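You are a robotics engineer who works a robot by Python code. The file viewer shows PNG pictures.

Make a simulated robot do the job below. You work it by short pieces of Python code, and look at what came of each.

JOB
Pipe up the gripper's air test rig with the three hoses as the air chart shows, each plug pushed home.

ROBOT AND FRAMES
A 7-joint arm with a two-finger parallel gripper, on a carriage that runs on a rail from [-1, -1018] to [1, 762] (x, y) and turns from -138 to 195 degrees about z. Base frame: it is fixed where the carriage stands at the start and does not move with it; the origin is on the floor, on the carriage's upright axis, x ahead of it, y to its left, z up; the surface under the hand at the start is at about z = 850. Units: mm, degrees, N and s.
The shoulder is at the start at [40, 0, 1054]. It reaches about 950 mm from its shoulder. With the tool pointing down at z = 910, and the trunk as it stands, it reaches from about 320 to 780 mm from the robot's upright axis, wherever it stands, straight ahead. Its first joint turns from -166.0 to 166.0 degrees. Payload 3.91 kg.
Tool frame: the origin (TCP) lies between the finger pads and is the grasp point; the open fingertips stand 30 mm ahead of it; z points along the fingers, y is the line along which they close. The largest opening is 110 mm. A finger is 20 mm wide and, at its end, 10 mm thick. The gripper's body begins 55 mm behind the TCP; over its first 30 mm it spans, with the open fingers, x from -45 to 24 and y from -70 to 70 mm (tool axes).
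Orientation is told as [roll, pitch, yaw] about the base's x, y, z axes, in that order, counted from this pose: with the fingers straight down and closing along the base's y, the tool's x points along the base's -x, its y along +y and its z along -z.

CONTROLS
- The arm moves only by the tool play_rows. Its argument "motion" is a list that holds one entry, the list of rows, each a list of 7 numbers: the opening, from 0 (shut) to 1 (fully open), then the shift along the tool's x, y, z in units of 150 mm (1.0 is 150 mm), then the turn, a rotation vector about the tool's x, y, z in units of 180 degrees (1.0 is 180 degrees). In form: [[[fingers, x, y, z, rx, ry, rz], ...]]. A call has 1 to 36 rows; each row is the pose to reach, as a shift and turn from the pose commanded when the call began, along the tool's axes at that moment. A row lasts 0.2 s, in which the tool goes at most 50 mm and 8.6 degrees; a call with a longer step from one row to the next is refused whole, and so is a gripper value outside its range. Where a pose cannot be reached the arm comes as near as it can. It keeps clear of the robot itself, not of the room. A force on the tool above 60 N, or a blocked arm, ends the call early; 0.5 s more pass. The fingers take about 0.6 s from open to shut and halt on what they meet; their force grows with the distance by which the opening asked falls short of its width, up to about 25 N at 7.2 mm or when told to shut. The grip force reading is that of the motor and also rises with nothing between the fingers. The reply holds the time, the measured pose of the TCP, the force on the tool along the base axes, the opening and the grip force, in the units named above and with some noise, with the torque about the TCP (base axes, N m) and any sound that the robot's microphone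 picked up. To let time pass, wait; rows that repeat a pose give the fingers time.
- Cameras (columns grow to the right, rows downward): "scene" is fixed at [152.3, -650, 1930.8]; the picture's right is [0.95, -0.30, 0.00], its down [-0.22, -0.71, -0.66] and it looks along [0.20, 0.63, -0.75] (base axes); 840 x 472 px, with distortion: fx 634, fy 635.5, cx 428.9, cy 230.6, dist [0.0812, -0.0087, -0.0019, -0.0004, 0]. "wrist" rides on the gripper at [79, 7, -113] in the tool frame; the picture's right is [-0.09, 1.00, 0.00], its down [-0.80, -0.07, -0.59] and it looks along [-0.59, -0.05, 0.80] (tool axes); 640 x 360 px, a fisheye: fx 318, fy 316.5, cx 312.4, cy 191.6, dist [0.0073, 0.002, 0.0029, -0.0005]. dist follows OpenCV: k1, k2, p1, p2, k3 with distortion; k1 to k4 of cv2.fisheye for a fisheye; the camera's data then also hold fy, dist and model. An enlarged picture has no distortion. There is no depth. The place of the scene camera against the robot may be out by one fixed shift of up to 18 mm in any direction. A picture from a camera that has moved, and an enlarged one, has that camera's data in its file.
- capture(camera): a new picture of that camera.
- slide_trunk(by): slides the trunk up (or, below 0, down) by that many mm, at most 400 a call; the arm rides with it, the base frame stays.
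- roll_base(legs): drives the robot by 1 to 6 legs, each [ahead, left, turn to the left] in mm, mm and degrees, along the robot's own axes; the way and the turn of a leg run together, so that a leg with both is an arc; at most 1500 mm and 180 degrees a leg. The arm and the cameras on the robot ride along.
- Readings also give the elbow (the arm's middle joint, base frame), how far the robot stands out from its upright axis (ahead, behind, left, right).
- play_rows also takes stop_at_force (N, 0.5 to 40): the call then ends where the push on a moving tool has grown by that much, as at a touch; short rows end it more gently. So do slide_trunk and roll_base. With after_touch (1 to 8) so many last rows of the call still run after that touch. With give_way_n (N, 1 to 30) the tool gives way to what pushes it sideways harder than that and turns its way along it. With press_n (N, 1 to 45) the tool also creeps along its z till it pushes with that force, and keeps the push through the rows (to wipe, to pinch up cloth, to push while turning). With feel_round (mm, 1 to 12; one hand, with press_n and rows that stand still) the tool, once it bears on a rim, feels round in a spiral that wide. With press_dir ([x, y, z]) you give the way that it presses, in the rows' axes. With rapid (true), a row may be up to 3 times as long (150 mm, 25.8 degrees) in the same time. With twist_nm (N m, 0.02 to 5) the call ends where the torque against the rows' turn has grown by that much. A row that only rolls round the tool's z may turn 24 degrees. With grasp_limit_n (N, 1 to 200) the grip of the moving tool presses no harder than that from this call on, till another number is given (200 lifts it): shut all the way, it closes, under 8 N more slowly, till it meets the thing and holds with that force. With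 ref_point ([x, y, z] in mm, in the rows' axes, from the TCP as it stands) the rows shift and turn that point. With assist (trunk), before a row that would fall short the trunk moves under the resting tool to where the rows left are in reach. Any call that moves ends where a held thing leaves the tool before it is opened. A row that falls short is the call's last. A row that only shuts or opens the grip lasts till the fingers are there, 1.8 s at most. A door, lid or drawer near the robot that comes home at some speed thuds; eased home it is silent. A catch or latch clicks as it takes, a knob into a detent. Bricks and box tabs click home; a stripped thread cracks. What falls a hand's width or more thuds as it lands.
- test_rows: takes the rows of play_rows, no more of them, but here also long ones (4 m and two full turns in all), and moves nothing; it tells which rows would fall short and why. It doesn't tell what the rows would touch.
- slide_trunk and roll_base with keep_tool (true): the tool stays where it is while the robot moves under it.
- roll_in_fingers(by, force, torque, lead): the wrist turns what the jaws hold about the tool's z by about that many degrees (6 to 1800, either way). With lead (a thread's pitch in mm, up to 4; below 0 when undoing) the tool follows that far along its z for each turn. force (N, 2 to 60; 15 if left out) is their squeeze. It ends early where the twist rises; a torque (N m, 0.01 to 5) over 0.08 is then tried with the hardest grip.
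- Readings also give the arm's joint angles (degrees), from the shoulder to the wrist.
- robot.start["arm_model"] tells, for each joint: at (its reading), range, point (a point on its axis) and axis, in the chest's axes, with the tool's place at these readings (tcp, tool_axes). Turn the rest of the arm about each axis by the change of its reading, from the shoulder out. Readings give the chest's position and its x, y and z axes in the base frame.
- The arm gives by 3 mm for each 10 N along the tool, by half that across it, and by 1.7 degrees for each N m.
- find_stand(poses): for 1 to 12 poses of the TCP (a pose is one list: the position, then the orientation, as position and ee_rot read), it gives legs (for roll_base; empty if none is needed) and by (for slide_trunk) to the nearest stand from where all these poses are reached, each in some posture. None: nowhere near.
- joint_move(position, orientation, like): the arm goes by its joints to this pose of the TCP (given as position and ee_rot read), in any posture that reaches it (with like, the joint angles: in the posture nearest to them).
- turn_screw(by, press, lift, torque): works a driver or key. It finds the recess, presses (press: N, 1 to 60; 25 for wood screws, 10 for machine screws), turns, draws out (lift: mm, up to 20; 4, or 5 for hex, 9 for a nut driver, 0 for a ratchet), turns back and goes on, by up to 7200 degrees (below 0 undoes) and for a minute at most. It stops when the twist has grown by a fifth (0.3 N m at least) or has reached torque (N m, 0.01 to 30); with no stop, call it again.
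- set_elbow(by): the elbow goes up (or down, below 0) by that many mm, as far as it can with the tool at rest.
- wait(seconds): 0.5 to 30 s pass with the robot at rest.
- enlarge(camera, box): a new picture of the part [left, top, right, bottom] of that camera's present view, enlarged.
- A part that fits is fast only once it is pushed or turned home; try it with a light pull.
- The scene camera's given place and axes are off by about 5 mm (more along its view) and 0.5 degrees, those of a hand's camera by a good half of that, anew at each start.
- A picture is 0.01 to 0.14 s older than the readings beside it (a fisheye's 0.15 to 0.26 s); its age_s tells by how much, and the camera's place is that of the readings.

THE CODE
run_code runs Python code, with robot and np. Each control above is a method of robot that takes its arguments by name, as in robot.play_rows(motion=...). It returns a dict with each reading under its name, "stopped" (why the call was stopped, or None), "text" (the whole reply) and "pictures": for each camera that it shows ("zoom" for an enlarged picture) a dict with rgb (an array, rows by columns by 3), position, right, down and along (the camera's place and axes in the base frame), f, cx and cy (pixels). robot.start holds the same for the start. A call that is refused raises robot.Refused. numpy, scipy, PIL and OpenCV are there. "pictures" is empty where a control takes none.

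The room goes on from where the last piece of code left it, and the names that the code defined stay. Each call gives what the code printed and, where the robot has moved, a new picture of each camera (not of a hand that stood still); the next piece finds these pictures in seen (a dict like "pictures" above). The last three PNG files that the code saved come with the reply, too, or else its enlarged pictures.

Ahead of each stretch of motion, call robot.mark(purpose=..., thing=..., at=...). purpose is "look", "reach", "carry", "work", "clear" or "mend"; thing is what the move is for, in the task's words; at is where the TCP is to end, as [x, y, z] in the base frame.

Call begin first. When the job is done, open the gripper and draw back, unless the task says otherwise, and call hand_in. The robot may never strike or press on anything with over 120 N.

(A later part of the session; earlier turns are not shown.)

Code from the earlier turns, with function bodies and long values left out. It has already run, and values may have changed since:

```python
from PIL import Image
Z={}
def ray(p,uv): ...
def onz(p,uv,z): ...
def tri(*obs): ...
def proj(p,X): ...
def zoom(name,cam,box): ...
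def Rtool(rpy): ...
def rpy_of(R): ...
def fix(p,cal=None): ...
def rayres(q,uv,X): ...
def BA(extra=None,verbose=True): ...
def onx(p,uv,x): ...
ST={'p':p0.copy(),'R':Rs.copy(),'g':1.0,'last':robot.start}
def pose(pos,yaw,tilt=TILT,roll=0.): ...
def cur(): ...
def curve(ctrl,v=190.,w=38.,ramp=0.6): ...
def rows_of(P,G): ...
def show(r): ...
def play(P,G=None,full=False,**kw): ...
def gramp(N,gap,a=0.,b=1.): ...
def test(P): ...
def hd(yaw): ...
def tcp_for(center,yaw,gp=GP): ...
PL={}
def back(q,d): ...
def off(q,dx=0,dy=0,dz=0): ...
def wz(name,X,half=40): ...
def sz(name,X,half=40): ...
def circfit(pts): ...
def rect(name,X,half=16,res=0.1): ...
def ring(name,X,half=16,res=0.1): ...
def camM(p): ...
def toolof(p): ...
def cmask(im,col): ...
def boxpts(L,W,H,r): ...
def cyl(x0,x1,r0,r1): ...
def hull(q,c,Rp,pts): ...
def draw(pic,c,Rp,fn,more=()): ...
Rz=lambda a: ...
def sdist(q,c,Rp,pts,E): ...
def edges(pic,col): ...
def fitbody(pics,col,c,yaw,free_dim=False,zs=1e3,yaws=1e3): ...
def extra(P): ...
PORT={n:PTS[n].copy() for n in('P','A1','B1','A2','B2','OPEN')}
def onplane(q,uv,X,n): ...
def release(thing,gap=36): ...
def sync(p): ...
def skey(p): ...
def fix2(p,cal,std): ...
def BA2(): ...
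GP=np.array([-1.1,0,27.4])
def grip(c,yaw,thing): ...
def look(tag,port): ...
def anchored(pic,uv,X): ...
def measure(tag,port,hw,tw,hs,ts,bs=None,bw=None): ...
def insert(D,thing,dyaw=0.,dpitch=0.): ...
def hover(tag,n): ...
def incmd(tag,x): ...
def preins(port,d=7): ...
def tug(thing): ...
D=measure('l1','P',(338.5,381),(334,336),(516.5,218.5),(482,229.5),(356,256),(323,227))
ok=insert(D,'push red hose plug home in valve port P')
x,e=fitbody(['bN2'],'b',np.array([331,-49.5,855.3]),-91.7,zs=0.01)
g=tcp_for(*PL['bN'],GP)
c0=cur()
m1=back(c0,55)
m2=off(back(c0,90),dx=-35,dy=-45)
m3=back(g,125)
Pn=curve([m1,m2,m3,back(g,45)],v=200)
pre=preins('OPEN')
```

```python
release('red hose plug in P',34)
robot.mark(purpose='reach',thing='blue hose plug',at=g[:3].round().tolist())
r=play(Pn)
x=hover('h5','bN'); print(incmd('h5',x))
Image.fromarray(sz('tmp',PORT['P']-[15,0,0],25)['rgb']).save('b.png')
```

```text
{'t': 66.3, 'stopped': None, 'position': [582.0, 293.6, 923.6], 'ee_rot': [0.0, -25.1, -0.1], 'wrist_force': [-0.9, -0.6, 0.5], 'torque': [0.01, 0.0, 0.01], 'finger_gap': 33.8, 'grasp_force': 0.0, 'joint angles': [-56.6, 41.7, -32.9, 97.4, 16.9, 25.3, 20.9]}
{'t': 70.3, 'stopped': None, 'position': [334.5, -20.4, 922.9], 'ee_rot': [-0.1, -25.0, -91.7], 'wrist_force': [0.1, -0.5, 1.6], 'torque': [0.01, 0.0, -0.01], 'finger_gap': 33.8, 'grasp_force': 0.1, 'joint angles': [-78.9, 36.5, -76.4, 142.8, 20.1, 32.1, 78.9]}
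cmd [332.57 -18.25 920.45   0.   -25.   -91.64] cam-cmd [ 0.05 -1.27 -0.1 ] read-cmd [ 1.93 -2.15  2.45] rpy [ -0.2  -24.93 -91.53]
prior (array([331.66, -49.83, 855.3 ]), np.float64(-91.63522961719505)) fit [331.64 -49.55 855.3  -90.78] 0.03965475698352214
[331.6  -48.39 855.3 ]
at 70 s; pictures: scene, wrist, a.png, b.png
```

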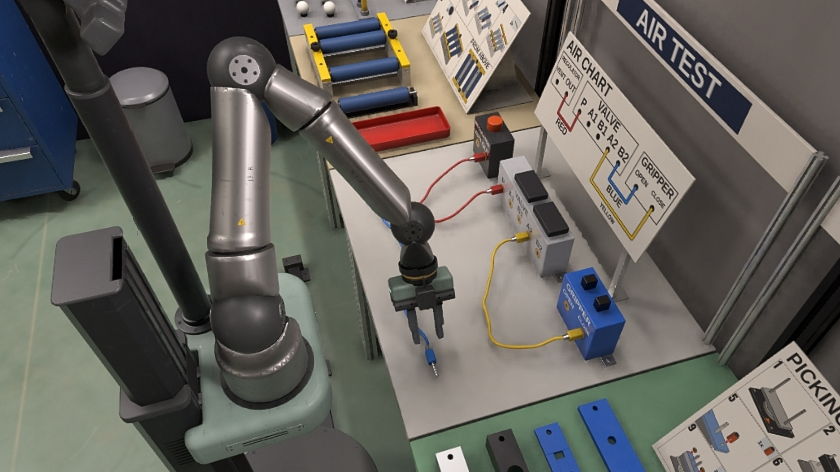

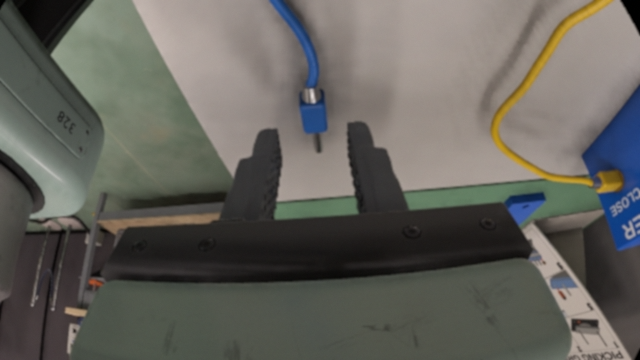

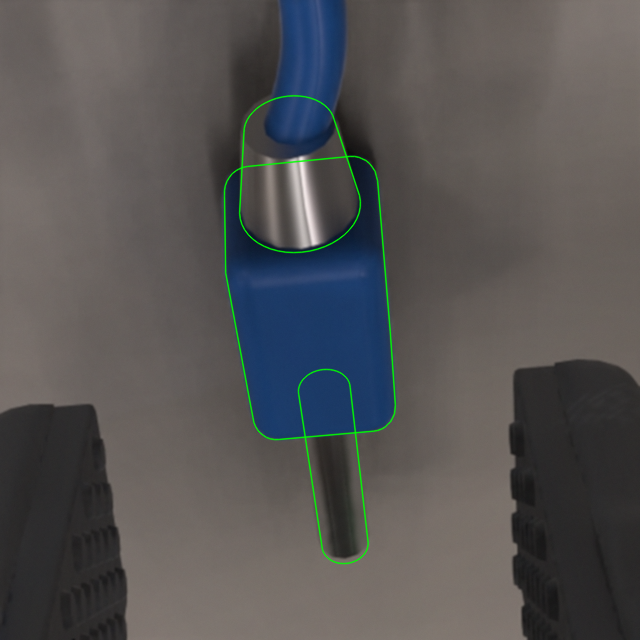

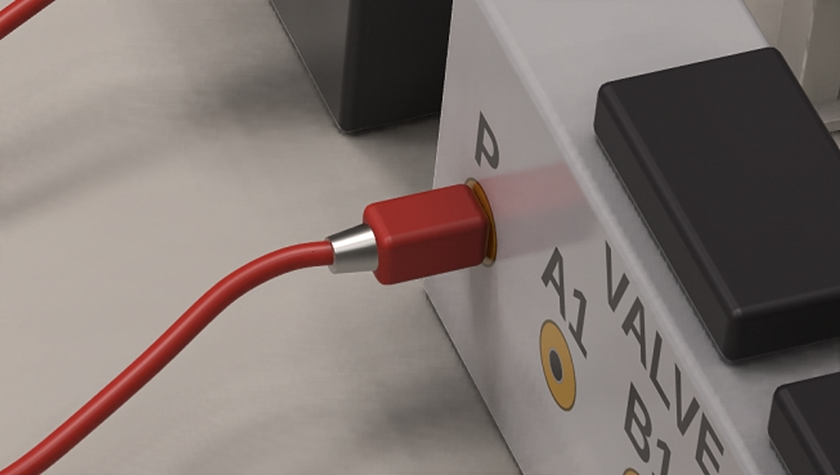

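```python
sw=dict(seen['wrist'],cam='wrist');ss=dict(seen['scene'],cam='scene')
print('yellow loop',tri((fix(sw),(497,125)),(fix(ss),(494,343))))
grip(np.array([331.6,-48.9,855.3]),-91.1,'blue hose plug')
pre=off(preins('OPEN',6),dz=-0.3,dy=0.7)
robot.mark(purpose='carry',thing='blue hose plug to gripper port OPEN',at=pre[:3].round().tolist())
c0=cur(); m1=off(c0,dx=18,dy=-6,dz=62); m1[5]+=6; m2=off(pre,dx=-55,dy=0,dz=22); m2[5]=-14
r=play(curve([m1,m2,pre],v=120))
look('m1','OPEN')
```

```text
yellow loop (array([455.97, -61.56, 865.01]), [1.9, 1.9])
grasp [331.84 -36.33 879.67   0.   -25.   -91.1 ]
{'t': 71.7, 'stopped': None, 'position': [333.1, -35.4, 882.0], 'ee_rot': [-0.1, -25.0, -91.2], 'wrist_force': [-1.0, -0.1, -0.3], 'torque': [-0.01, 0.03, -0.03], 'finger_gap': 33.8, 'grasp_force': 0.0, 'joint angles': [-67.3, 38.3, -64.8, 144.3, 24.6, 23.1, 74.9]}
{'t': 72.3, 'stopped': None, 'position': [333.1, -35.4, 881.8], 'ee_rot': [-0.1, -25.0, -91.2], 'wrist_force': [0.1, -0.2, -0.2], 'torque': [0.01, -0.01, 0.02], 'finger_gap': 15.0, 'grasp_force': 24.9, 'joint angles': [-67.3, 38.3, -64.8, 144.3, 24.6, 23.1, 74.9]}
{'t': 76.0, 'stopped': None, 'position': [547.2, -41.8, 923.7], 'ee_rot': [-0.1, -25.2, 0.1], 'wrist_force': [0.5, -0.3, -1.2], 'torque': [-0.01, -0.05, 0.01], 'finger_gap': 15.0, 'grasp_force': 25.1, 'joint angles': [9.1, 24.2, 3.9, 121.7, 5.3, 9.1, -11.0]}
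cmd [547.1  -42.35 922.14   0.   -25.     0.  ] cam-cmd [ 0.07  0.23 -0.51] read-cmd [0.1  0.55 1.56] rpy [ -0.29 -25.16   0.36]
at 76 s; pictures: scene, wrist, a.png, b.png
```

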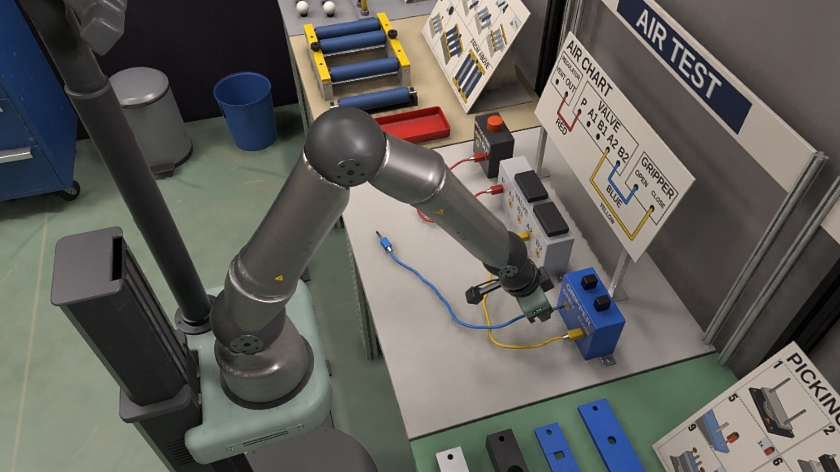

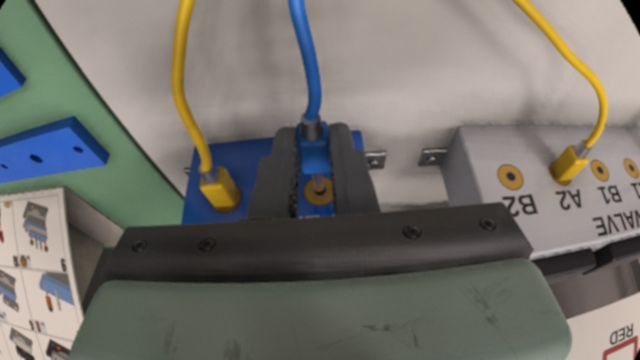

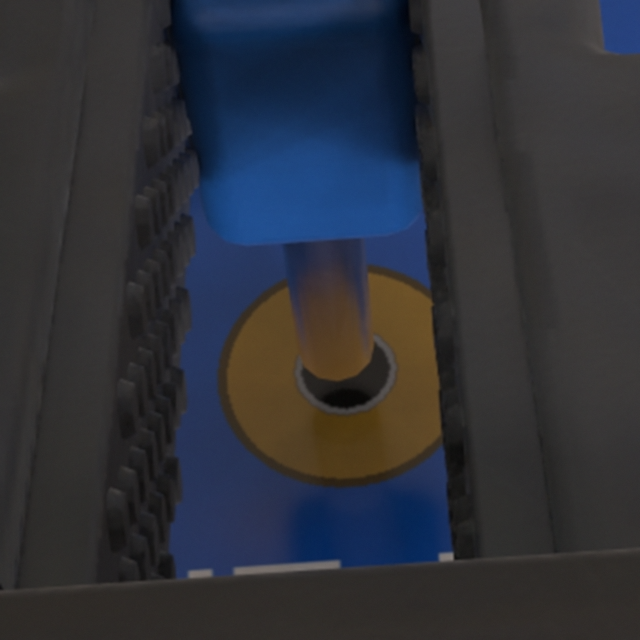

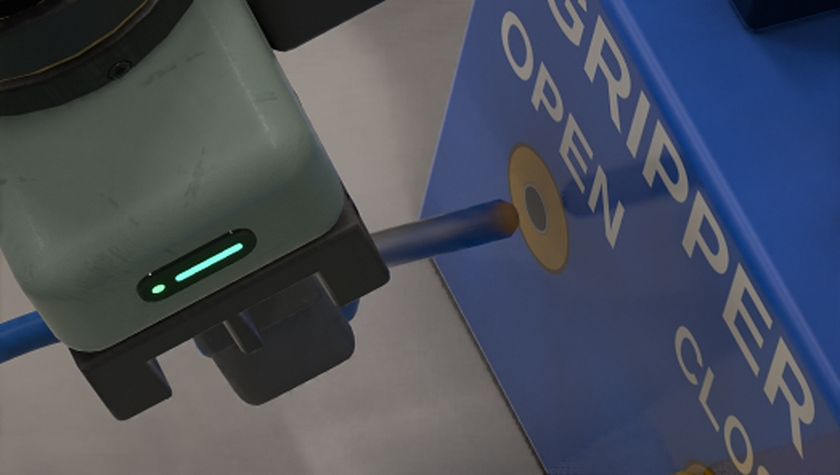

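```python
D=measure('m1','OPEN',(346,372),(336,349),(536.5,208),(506,218.5),(382,249),(324,241))
assert abs(D[1])<2.5 and abs(D[2])<2.5 and -13<D[0]<-4.5
ok=insert(D,'push blue hose plug home in gripper port OPEN')
print(ok)
if ok: tug('blue hose plug in OPEN')
look('m2','OPEN')
Image.fromarray(zoom('bF2','scene',[350,222,440,277])['rgb']).save('c.png')
```

```text
shift w [ 0.25 -1.42  0.56] s [0.13 0.2  0.18]
tip-port [-5.9  -0.69  0.79] [0.2, 0.2] dist from cam 200.16734082347097
pitch -1.1679222504540916
yaw -0.8384326239328564
{'t': 78.1, 'stopped': None, 'position': [569.6, -42.1, 923.6], 'ee_rot': [-0.1, -25.2, 0.0], 'wrist_force': [-4.2, -0.1, 2.5], 'torque': [-0.02, -0.03, -0.05], 'finger_gap': 15.0, 'grasp_force': 24.7, 'joint angles': [7.7, 26.5, 2.7, 117.6, 5.0, 10.9, -10.2]}
t: 80.3
position: [582.8, -41.4, 923.7]
ee_rot: [-0.3, -24.6, 0.1]
wrist_force: [-14.5, -0.4, 4.0]
torque: [-0.03, 0.04, -0.06]
finger_gap: 15.0
grasp_force: 25.4
joint angles: [7.0, 28.0, 2.1, 114.7, 4.8, 12.7, -9.8]
elbow: [250.9, -24.5, 1372.9]
joints allow a turn about the tool's z of: [240.0, -230.0]
trunk travel left (down, up): [-500.0, 90.0]
robot x, y, heading: [5.3, 0.6, 0.0]
stands out: [604.0, 209.0, 972.0, 1229.0]
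chest position: [-0.8, 0.3, 1055.7]
chest axes: [[1.0, 0.0, 0.001], [0.0, 1.0, 0.0], [-0.001, 0.0, 1.0]]
heard: snap
True
{'t': 81.3, 'stopped': None, 'position': [582.5, -41.4, 923.3], 'ee_rot': [-0.2, -25.3, 0.1], 'wrist_force': [4.9, -0.5, -0.3], 'torque': [-0.02, -0.04, -0.03], 'finger_gap': 15.0, 'grasp_force': 24.7, 'joint angles': [7.2, 27.7, 2.4, 115.4, 4.9, 11.8, -9.9]}
cmd [579.45 -41.67 921.2    0.   -25.     0.  ] cam-cmd [ 1.52 -0.42  0.45] read-cmd [3.05 0.27 2.1 ] rpy [ -0.3  -25.17   0.24]
at 81 s; pictures: scene, wrist, a.png, b.png, c.png
```

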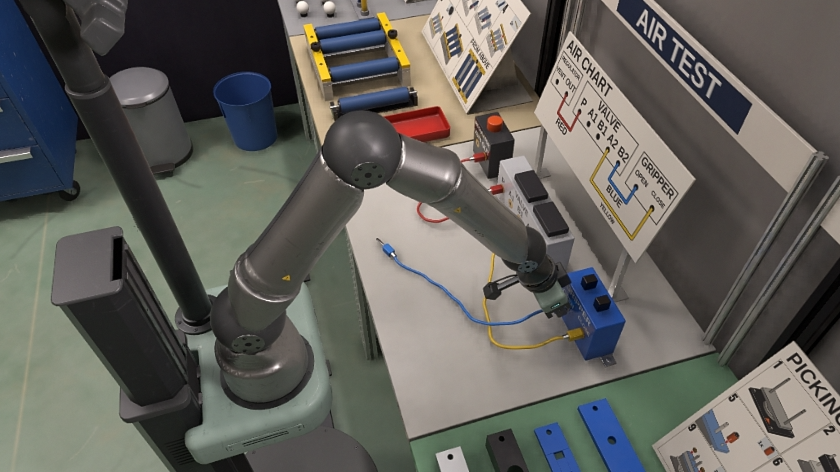

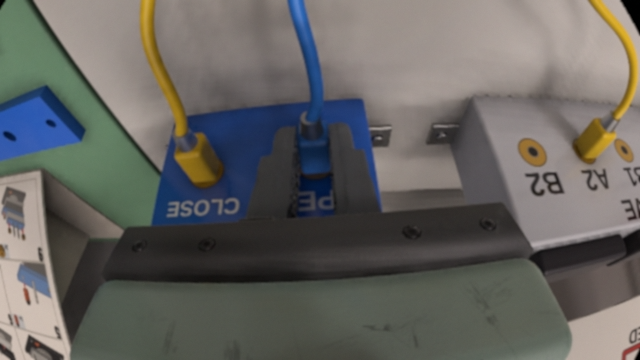

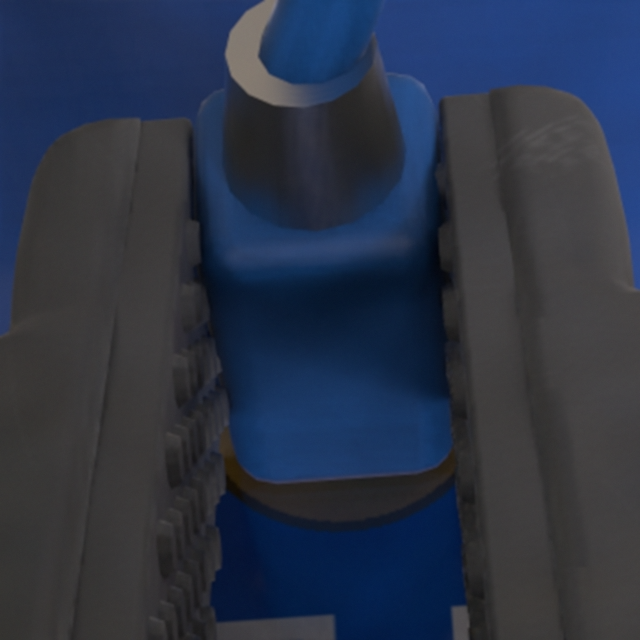

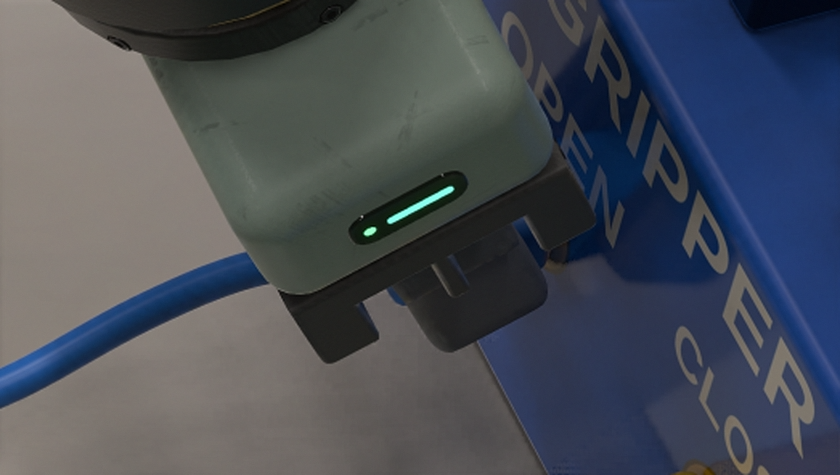

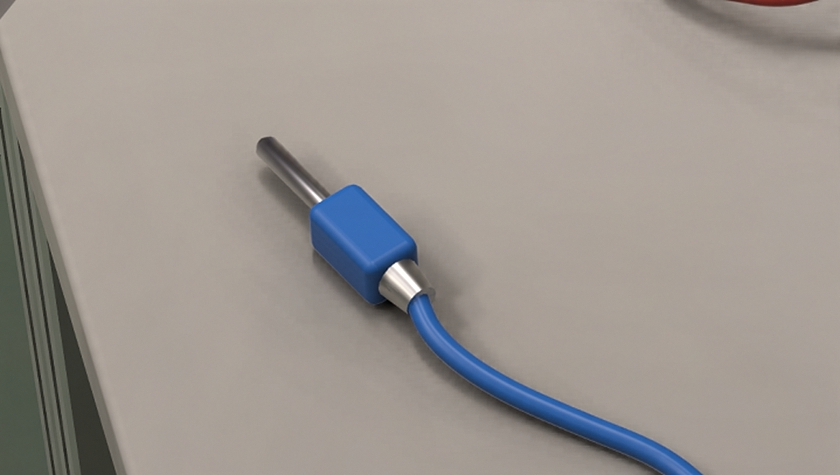

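```python
q=fix(Z['bF2']); a=onz(q,(419,301),855.3); b=onz(q,(264,144),855.3); yaw=np.degrees(np.arctan2(*(b-a)[1::-1])); print(a,b,yaw,np.linalg.norm(b-a))
x,e=fitbody(['bF2'],'b',a+hd(yaw)*23.7,yaw,zs=0.01);print(x,e)
PL['bF']=(x[:3],(x[3]+yaw)/2)
g=tcp_for(*PL['bF'],GP); print(g)
c0=cur(); m1=back(c0,55); m2=off(back(c0,90),dx=-35,dy=45); m2[5]=14; m3=back(g,125); m3[5]-=8
Pn=curve([m1,m2,m3,back(g,45)],v=200); print(len(Pn))
pre=preins('B2')
test(list(Pn)+[back(g,20),g,off(g,dx=10,dz=50),pre])
sw=dict(seen['wrist'],cam='wrist');ss=dict(seen['scene'],cam='scene')
for uv,z in(((513,239),897),((500,244),890),((493,257),880),((490,275),872),((484,305),865)): print(onz(fix(ss),uv,z))
```

```text
[329.17 206.92 855.3 ] [304.61 269.01 855.3 ] 111.57950036297424 66.77513173633902
[320.66 229.23 855.3  111.76  27.4   15.6   15.7    2.6 ] 0.052829087348702314
[325.3  217.54 879.67   0.   -25.   111.67]
20
every row is in reach
[574.95 146.43 897.  ]
[546.22 146.98 890.  ]
[522.89 125.46 880.  ]
[502.61  88.18 872.  ]
[466.54  25.62 865.  ]
at 81 s; pictures: scene, wrist
```

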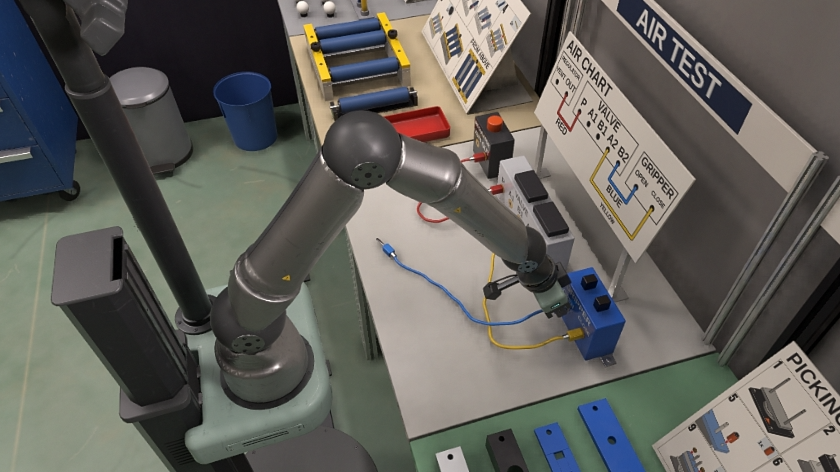

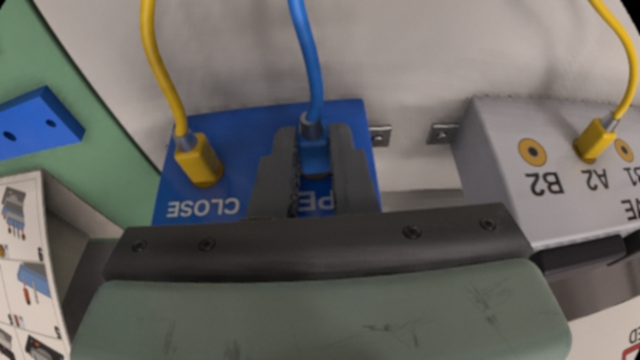

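```python
release('blue hose plug in OPEN',34)
robot.mark(purpose='reach',thing='blue hose, second plug',at=g[:3].round().tolist())
r=play(Pn)
x=hover('h6','bF'); print(incmd('h6',x))
Image.fromarray(sz('tmp',PORT['OPEN']-[15,20,0],35)['rgb']).save('b.png')
```

```text
{'t': 82.3, 'stopped': None, 'position': [582.6, -41.4, 923.4], 'ee_rot': [-0.2, -25.3, 0.2], 'wrist_force': [0.1, -0.3, 0.4], 'torque': [-0.02, 0.03, 0.0], 'finger_gap': 33.8, 'grasp_force': 0.0, 'joint angles': [7.2, 27.7, 2.4, 115.3, 4.9, 11.9, -9.9]}
{'t': 86.8, 'stopped': None, 'position': [334.2, 199.8, 920.8], 'ee_rot': [0.1, -25.2, 111.7], 'wrist_force': [-0.4, -0.2, 0.1], 'torque': [-0.02, 0.0, 0.02], 'finger_gap': 33.8, 'grasp_force': 0.0, 'joint angles': [19.3, 22.3, 43.9, 135.5, 20.7, 29.5, -107.6]}
cmd [332.32 199.87 920.45   0.   -25.   111.67] cam-cmd [-0.01 -0.44  0.54] read-cmd [ 1.88 -0.07  0.35] rpy [ -0.03 -25.1  111.83]
prior (array([320.66, 229.23, 855.3 ]), np.float64(111.66963867099085)) fit [321.54 230.96 855.3  112.33] 0.059052908460914655
[321.72 230.85 855.3 ]
at 87 s; pictures: scene, wrist, a.png, b.png
```

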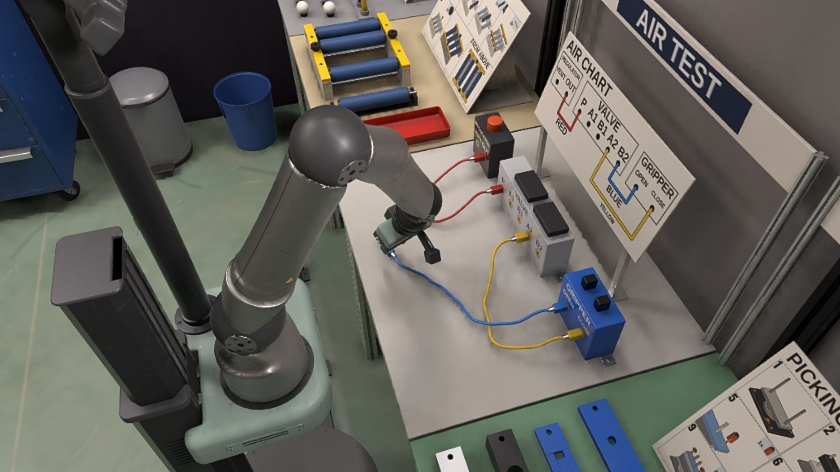

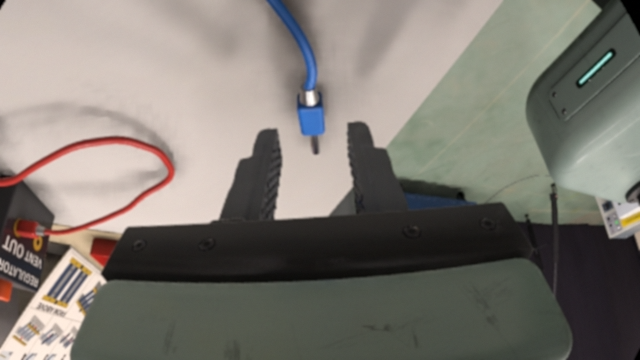

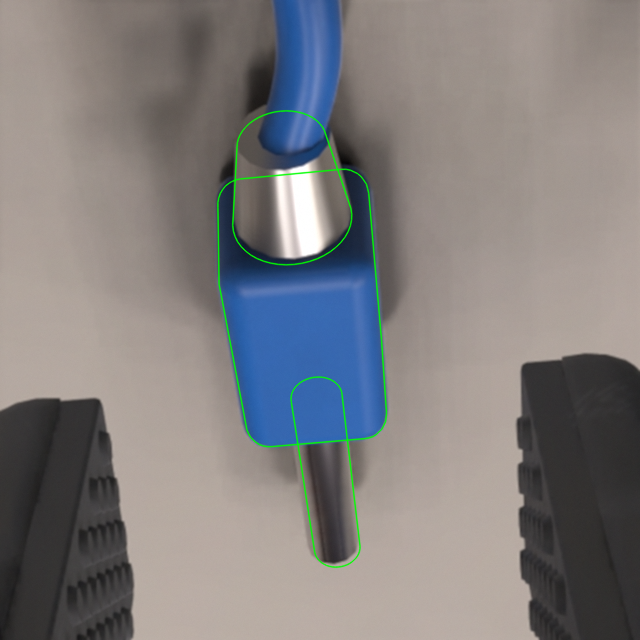

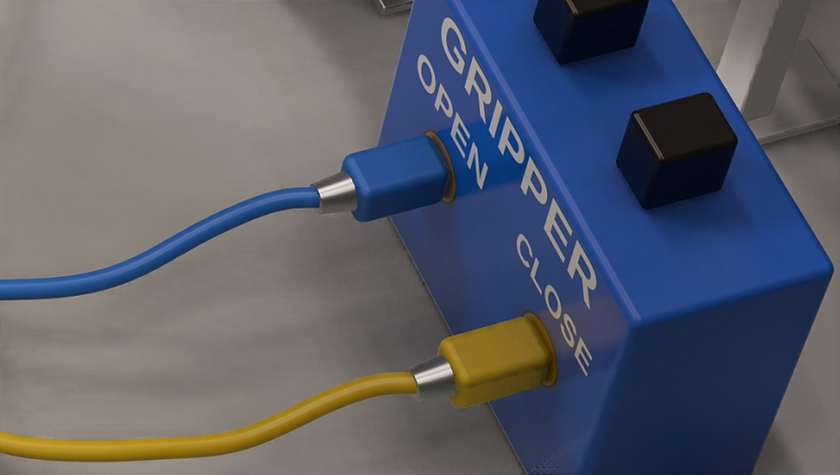

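```python
grip(np.array([321.6,230.7,855.3]),111.8,'blue hose, second plug')
pre=off(preins('B2',6),dz=-0.3,dy=0.5)
robot.mark(purpose='carry',thing='blue hose plug to valve port B2',at=pre[:3].round().tolist())
c0=cur(); m1=off(c0,dx=16,dy=-10,dz=60); m1[5]-=7; m2=pose([440,145,950],55); m3=off(pre,dx=-22,dy=4,dz=20); m3[5]=8
r=play(curve([m1,m2,m3,pre],v=120))
look('n1','B2')
```

```text
grasp [326.27 219.02 879.67   0.   -25.   111.8 ]
{'t': 88.1, 'stopped': None, 'position': [328.2, 219.3, 881.4], 'ee_rot': [0.0, -25.2, 111.7], 'wrist_force': [1.3, 0.1, 2.6], 'torque': [0.02, 0.02, 0.03], 'finger_gap': 33.8, 'grasp_force': 0.1, 'joint angles': [13.2, 29.3, 40.9, 135.9, 18.4, 21.1, -105.1]}
{'t': 88.7, 'stopped': None, 'position': [328.1, 219.2, 881.4], 'ee_rot': [0.0, -25.2, 111.7], 'wrist_force': [-1.0, -0.5, 0.8], 'torque': [-0.01, 0.04, -0.03], 'finger_gap': 15.0, 'grasp_force': 25.4, 'joint angles': [13.2, 29.2, 40.9, 135.9, 18.4, 21.1, -105.1]}
{'t': 93.1, 'stopped': None, 'position': [548.9, 94.9, 923.6], 'ee_rot': [0.1, -25.1, 0.1], 'wrist_force': [-0.1, 0.3, -0.3], 'torque': [0.01, 0.0, 0.0], 'finger_gap': 15.0, 'grasp_force': 25.1, 'joint angles': [-31.0, 26.5, -21.7, 120.2, 20.8, 11.1, -6.3]}
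cmd [546.73  95.53 922.15   0.   -25.     0.  ] cam-cmd [ 0.73 -1.4   0.06] read-cmd [ 2.17 -0.63  1.45] rpy [  0.   -25.06   0.2 ]
at 93 s; pictures: scene, wrist, a.png, b.png
```

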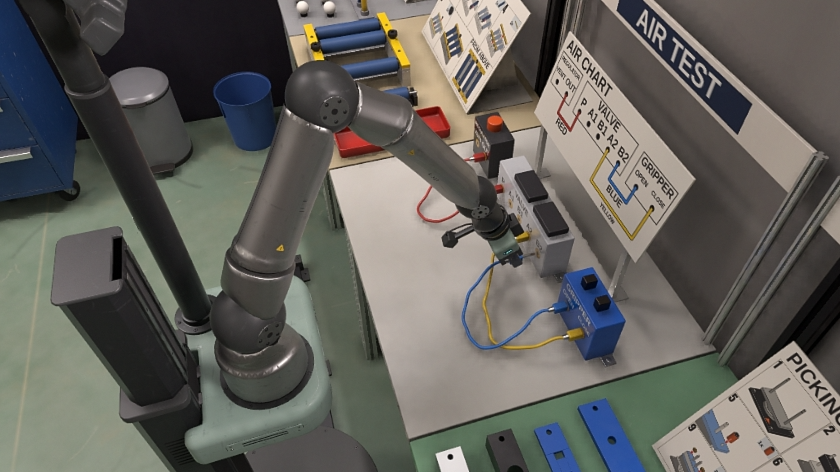

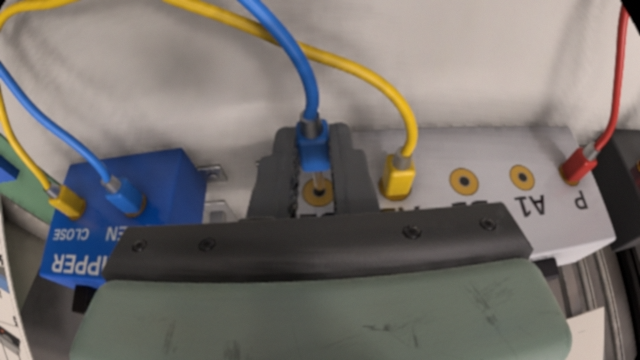

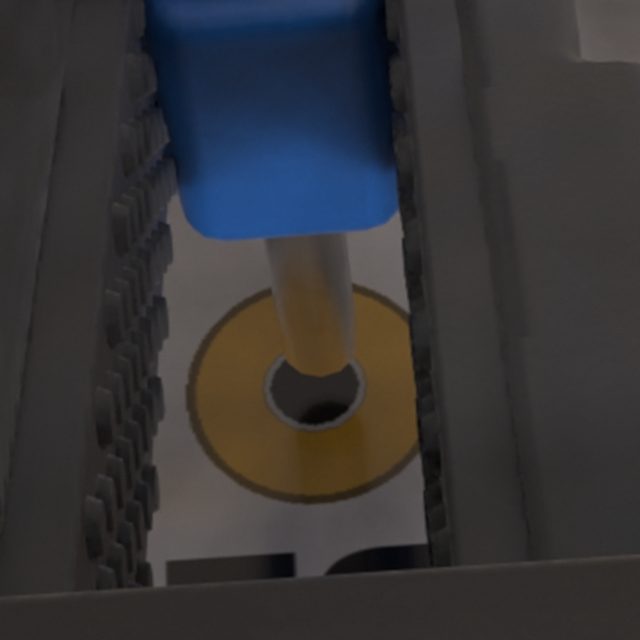

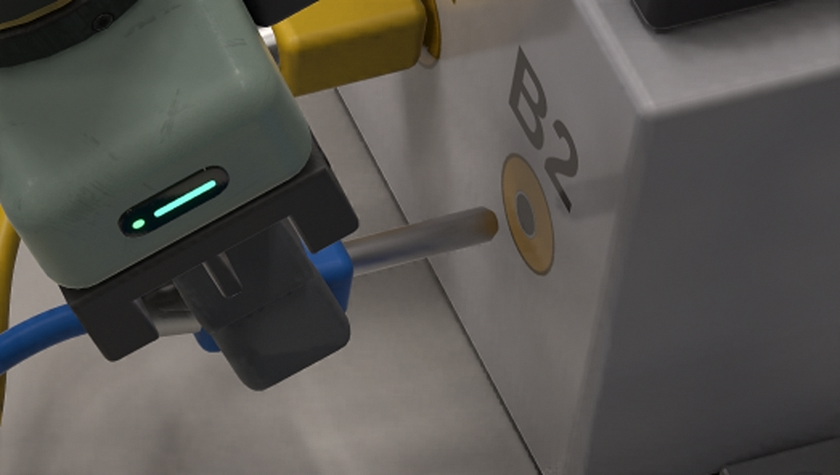

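```python
D=measure('n1','B2',(315,387),(319,345),(526,214),(487.5,223.5),(357,257),(306,235))
assert abs(D[1])<2.5 and abs(D[2])<2.5 and -13<D[0]<-4.5
ok=insert(D,'push blue hose plug home in valve port B2')
print(ok)
if ok: tug('blue hose plug in B2')
look('n2','B2')
```

```text
shift w [-0.28  1.07 -0.6 ] s [0.   0.09 0.07]
tip-port [-6.96  0.59 -0.42] [0.3, 0.3] dist from cam 199.41235744923426
pitch 1.7315073270788193
yaw -0.6066599330035505
{'t': 95.4, 'stopped': None, 'position': [569.3, 95.6, 924.7], 'ee_rot': [0.3, -24.9, 0.3], 'wrist_force': [-3.7, 2.3, 1.2], 'torque': [0.05, 0.04, 0.06], 'finger_gap': 15.0, 'grasp_force': 25.3, 'joint angles': [-29.0, 28.7, -20.6, 115.9, 20.9, 13.2, -6.9]}
t: 97.7
position: [584.2, 96.6, 923.4]
ee_rot: [0.1, -24.5, 0.1]
wrist_force: [-12.0, 1.5, 2.6]
torque: [0.02, 0.15, -0.06]
finger_gap: 15.0
grasp_force: 25.6
joint angles: [-28.5, 30.4, -20.8, 112.8, 20.8, 15.2, -6.5]
elbow: [243.8, 95.7, 1363.7]
joints allow a turn about the tool's z of: [220.0, -240.0]
trunk travel left (down, up): [-499.0, 91.0]
robot x, y, heading: [5.3, 0.6, 0.0]
stands out: [606.0, 209.0, 972.0, 1229.0]
chest position: [-1.0, -0.3, 1056.1]
chest axes: [[1.0, 0.0, 0.0008], [0.0, 1.0, -0.0001], [-0.0008, 0.0001, 1.0]]
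heard: snap
True
{'t': 98.5, 'stopped': None, 'position': [584.1, 96.5, 923.0], 'ee_rot': [0.1, -25.1, 0.2], 'wrist_force': [1.6, 2.0, 0.2], 'torque': [0.05, -0.02, 0.0], 'finger_gap': 15.0, 'grasp_force': 24.6, 'joint angles': [-28.3, 30.1, -20.4, 113.4, 20.9, 14.1, -6.7]}
cmd [581.23  94.93 922.41   0.   -25.     0.  ] cam-cmd [2.11 0.94 0.12] read-cmd [2.87 1.57 0.59] rpy [  0.07 -25.03   0.35]
at 99 s; pictures: scene, wrist, a.png, b.png
```

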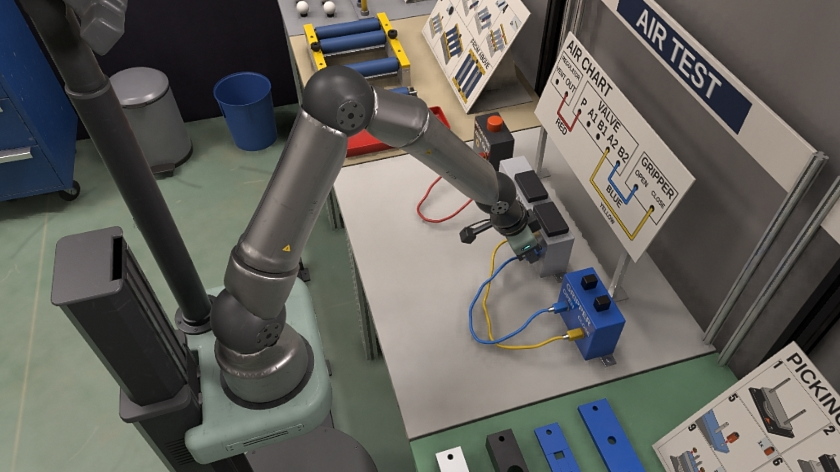

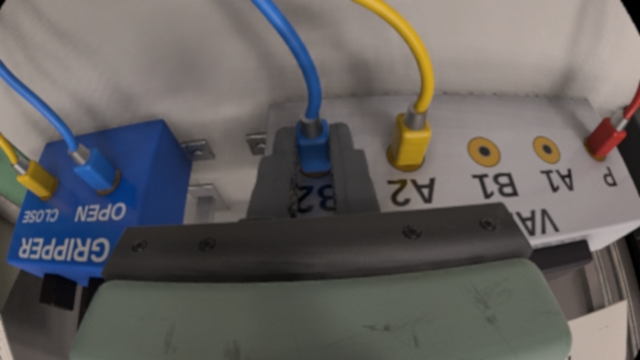

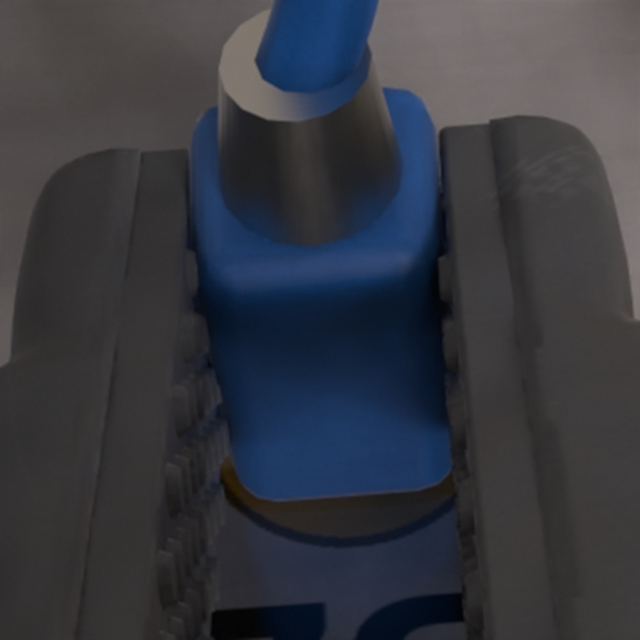

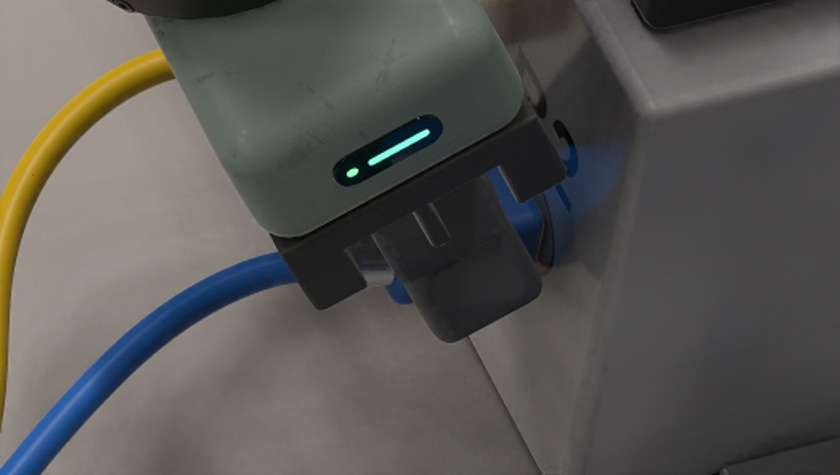

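```python
c0=cur(); end=pose([430,110,1100],0,tilt=10)
robot.mark(purpose='clear',thing='blue hose plug in B2',at=end[:3].tolist())
play([c0],[32/110])
Pn=curve([back(c0,100),end],v=170)
r=play(Pn,gramp(len(Pn),110,0.5,1.0),full=True)
for n,col in(('OUT','r'),('P','r'),('A2','y'),('B2','b'),('OPEN','b'),('CLOSE','y')):
    sz('f'+n,PORT[n]-[18,0,0],18); draw('f'+n,PORT[n]-[13.9,0,0],np.eye(3),'t_%s.png'%n)
ims=[np.array(Image.fromarray(Z['f'+n]['rgb']).crop((170,60,670,400))) for n in('OUT','P','A2','B2','OPEN','CLOSE')]
ims2=[np.array(Image.open('t_%s.png'%n).crop((170,60,670,400))) for n in('OUT','P','A2','B2','OPEN','CLOSE')]
Image.fromarray(np.vstack([np.hstack(ims[:3]),np.hstack(ims[3:])])).save('a.png')
Image.fromarray(np.vstack([np.hstack(ims2[:3]),np.hstack(ims2[3:])])).save('b.png')
Image.fromarray(zoom('fin','scene',[400,30,720,380])['rgb']).save('c.png')
```

```text
{'t': 99.2, 'stopped': None, 'position': [582.3, 94.5, 924.2], 'ee_rot': [0.3, -25.1, -0.2], 'wrist_force': [-0.8, 0.7, 0.6], 'torque': [0.0, -0.03, -0.04], 'finger_gap': 32.1, 'grasp_force': 0.0, 'joint angles': [-28.9, 30.0, -21.0, 113.8, 20.9, 14.0, -6.2]}
t: 101.5
position: [430.7, 109.7, 1100.9]
ee_rot: [0.0, -10.0, 0.2]
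wrist_force: [1.0, 0.9, 1.3]
torque: [-0.01, 0.04, 0.0]
finger_gap: 110.0
grasp_force: 0.0
joint angles: [-52.2, -0.5, -34.8, 117.7, -4.0, 53.1, 19.3]
elbow: [76.2, 7.3, 1433.2]
joints allow a turn about the tool's z of: [150.0, -190.0]
trunk travel left (down, up): [-499.0, 91.0]
robot x, y, heading: [5.3, 0.6, 0.0]
stands out: [466.0, 209.0, 972.0, 1229.0]
chest position: [0.2, 0.9, 1054.7]
chest axes: [[1.0, 0.0, -0.0001], [0.0, 1.0, 0.0], [0.0001, 0.0, 1.0]]
at 102 s; pictures: scene, wrist, a.png, b.png, c.png
```

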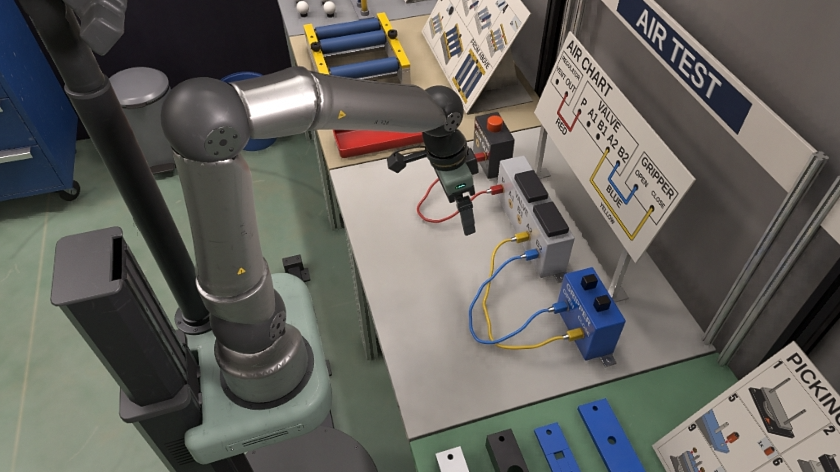

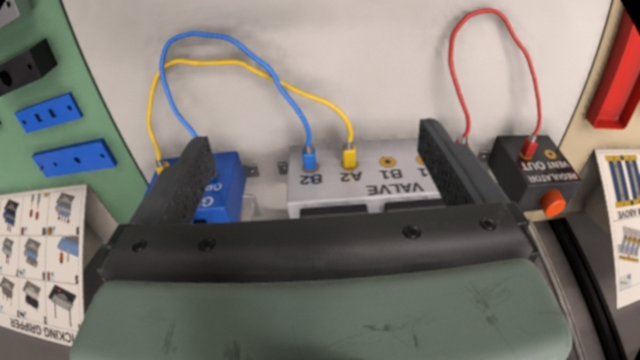

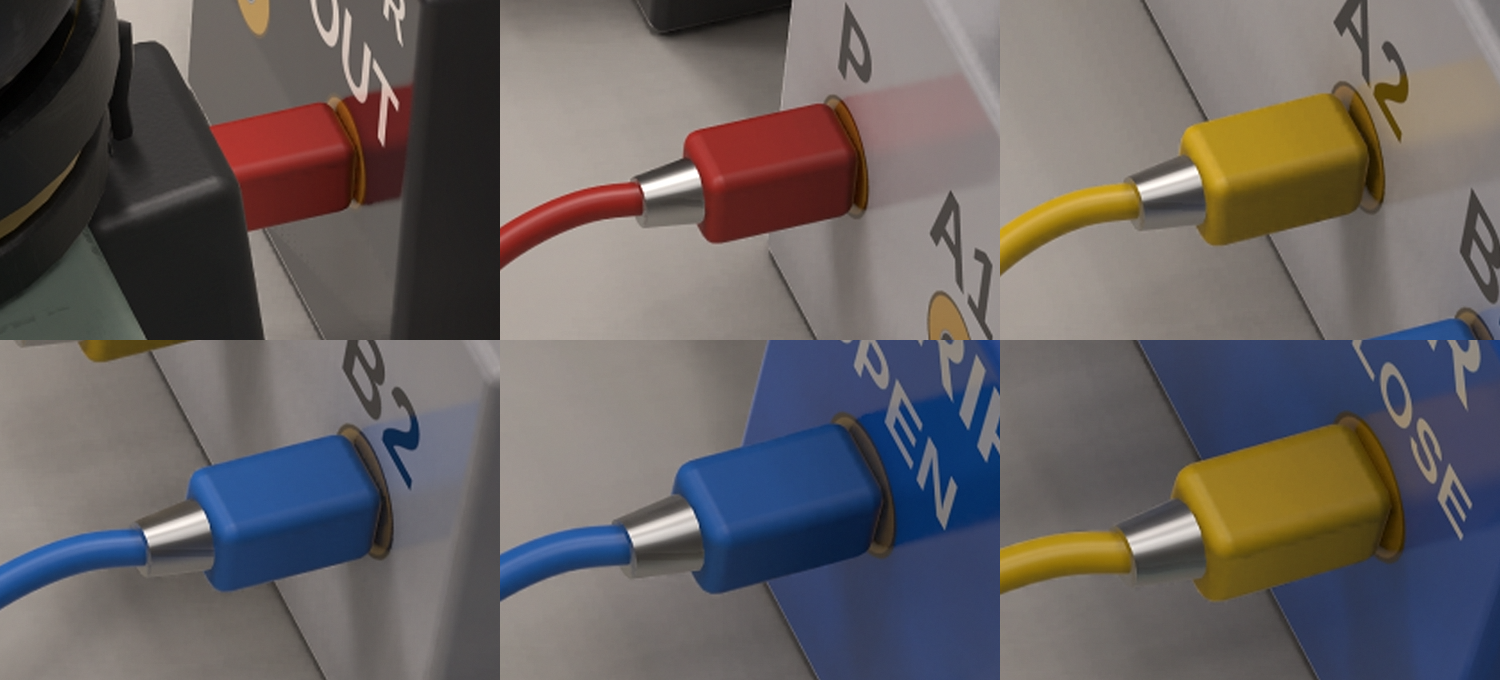

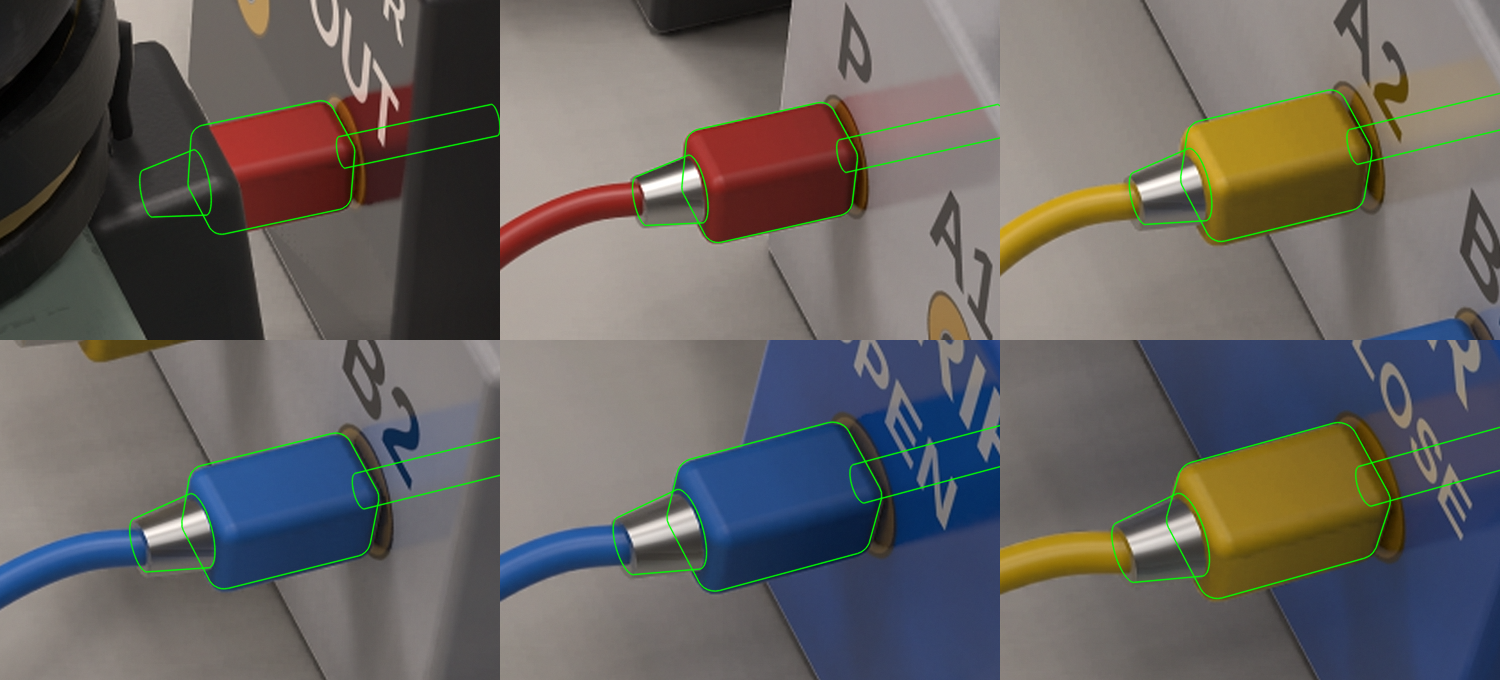

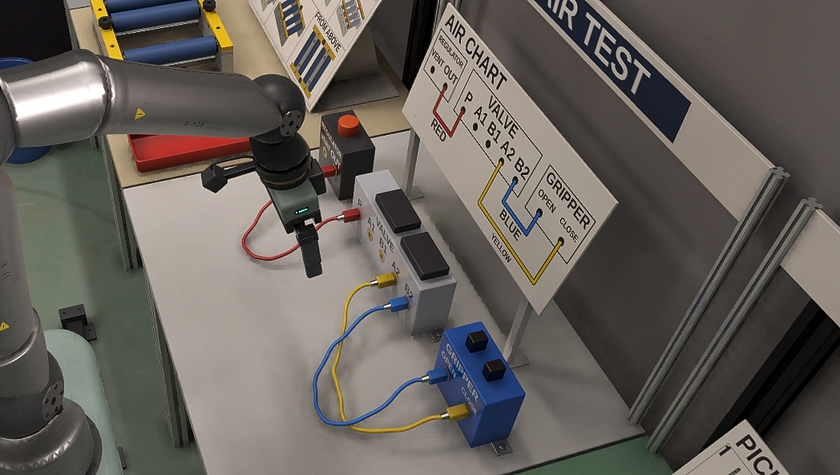

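Request:
hand_in()

```text
Handed in.
```

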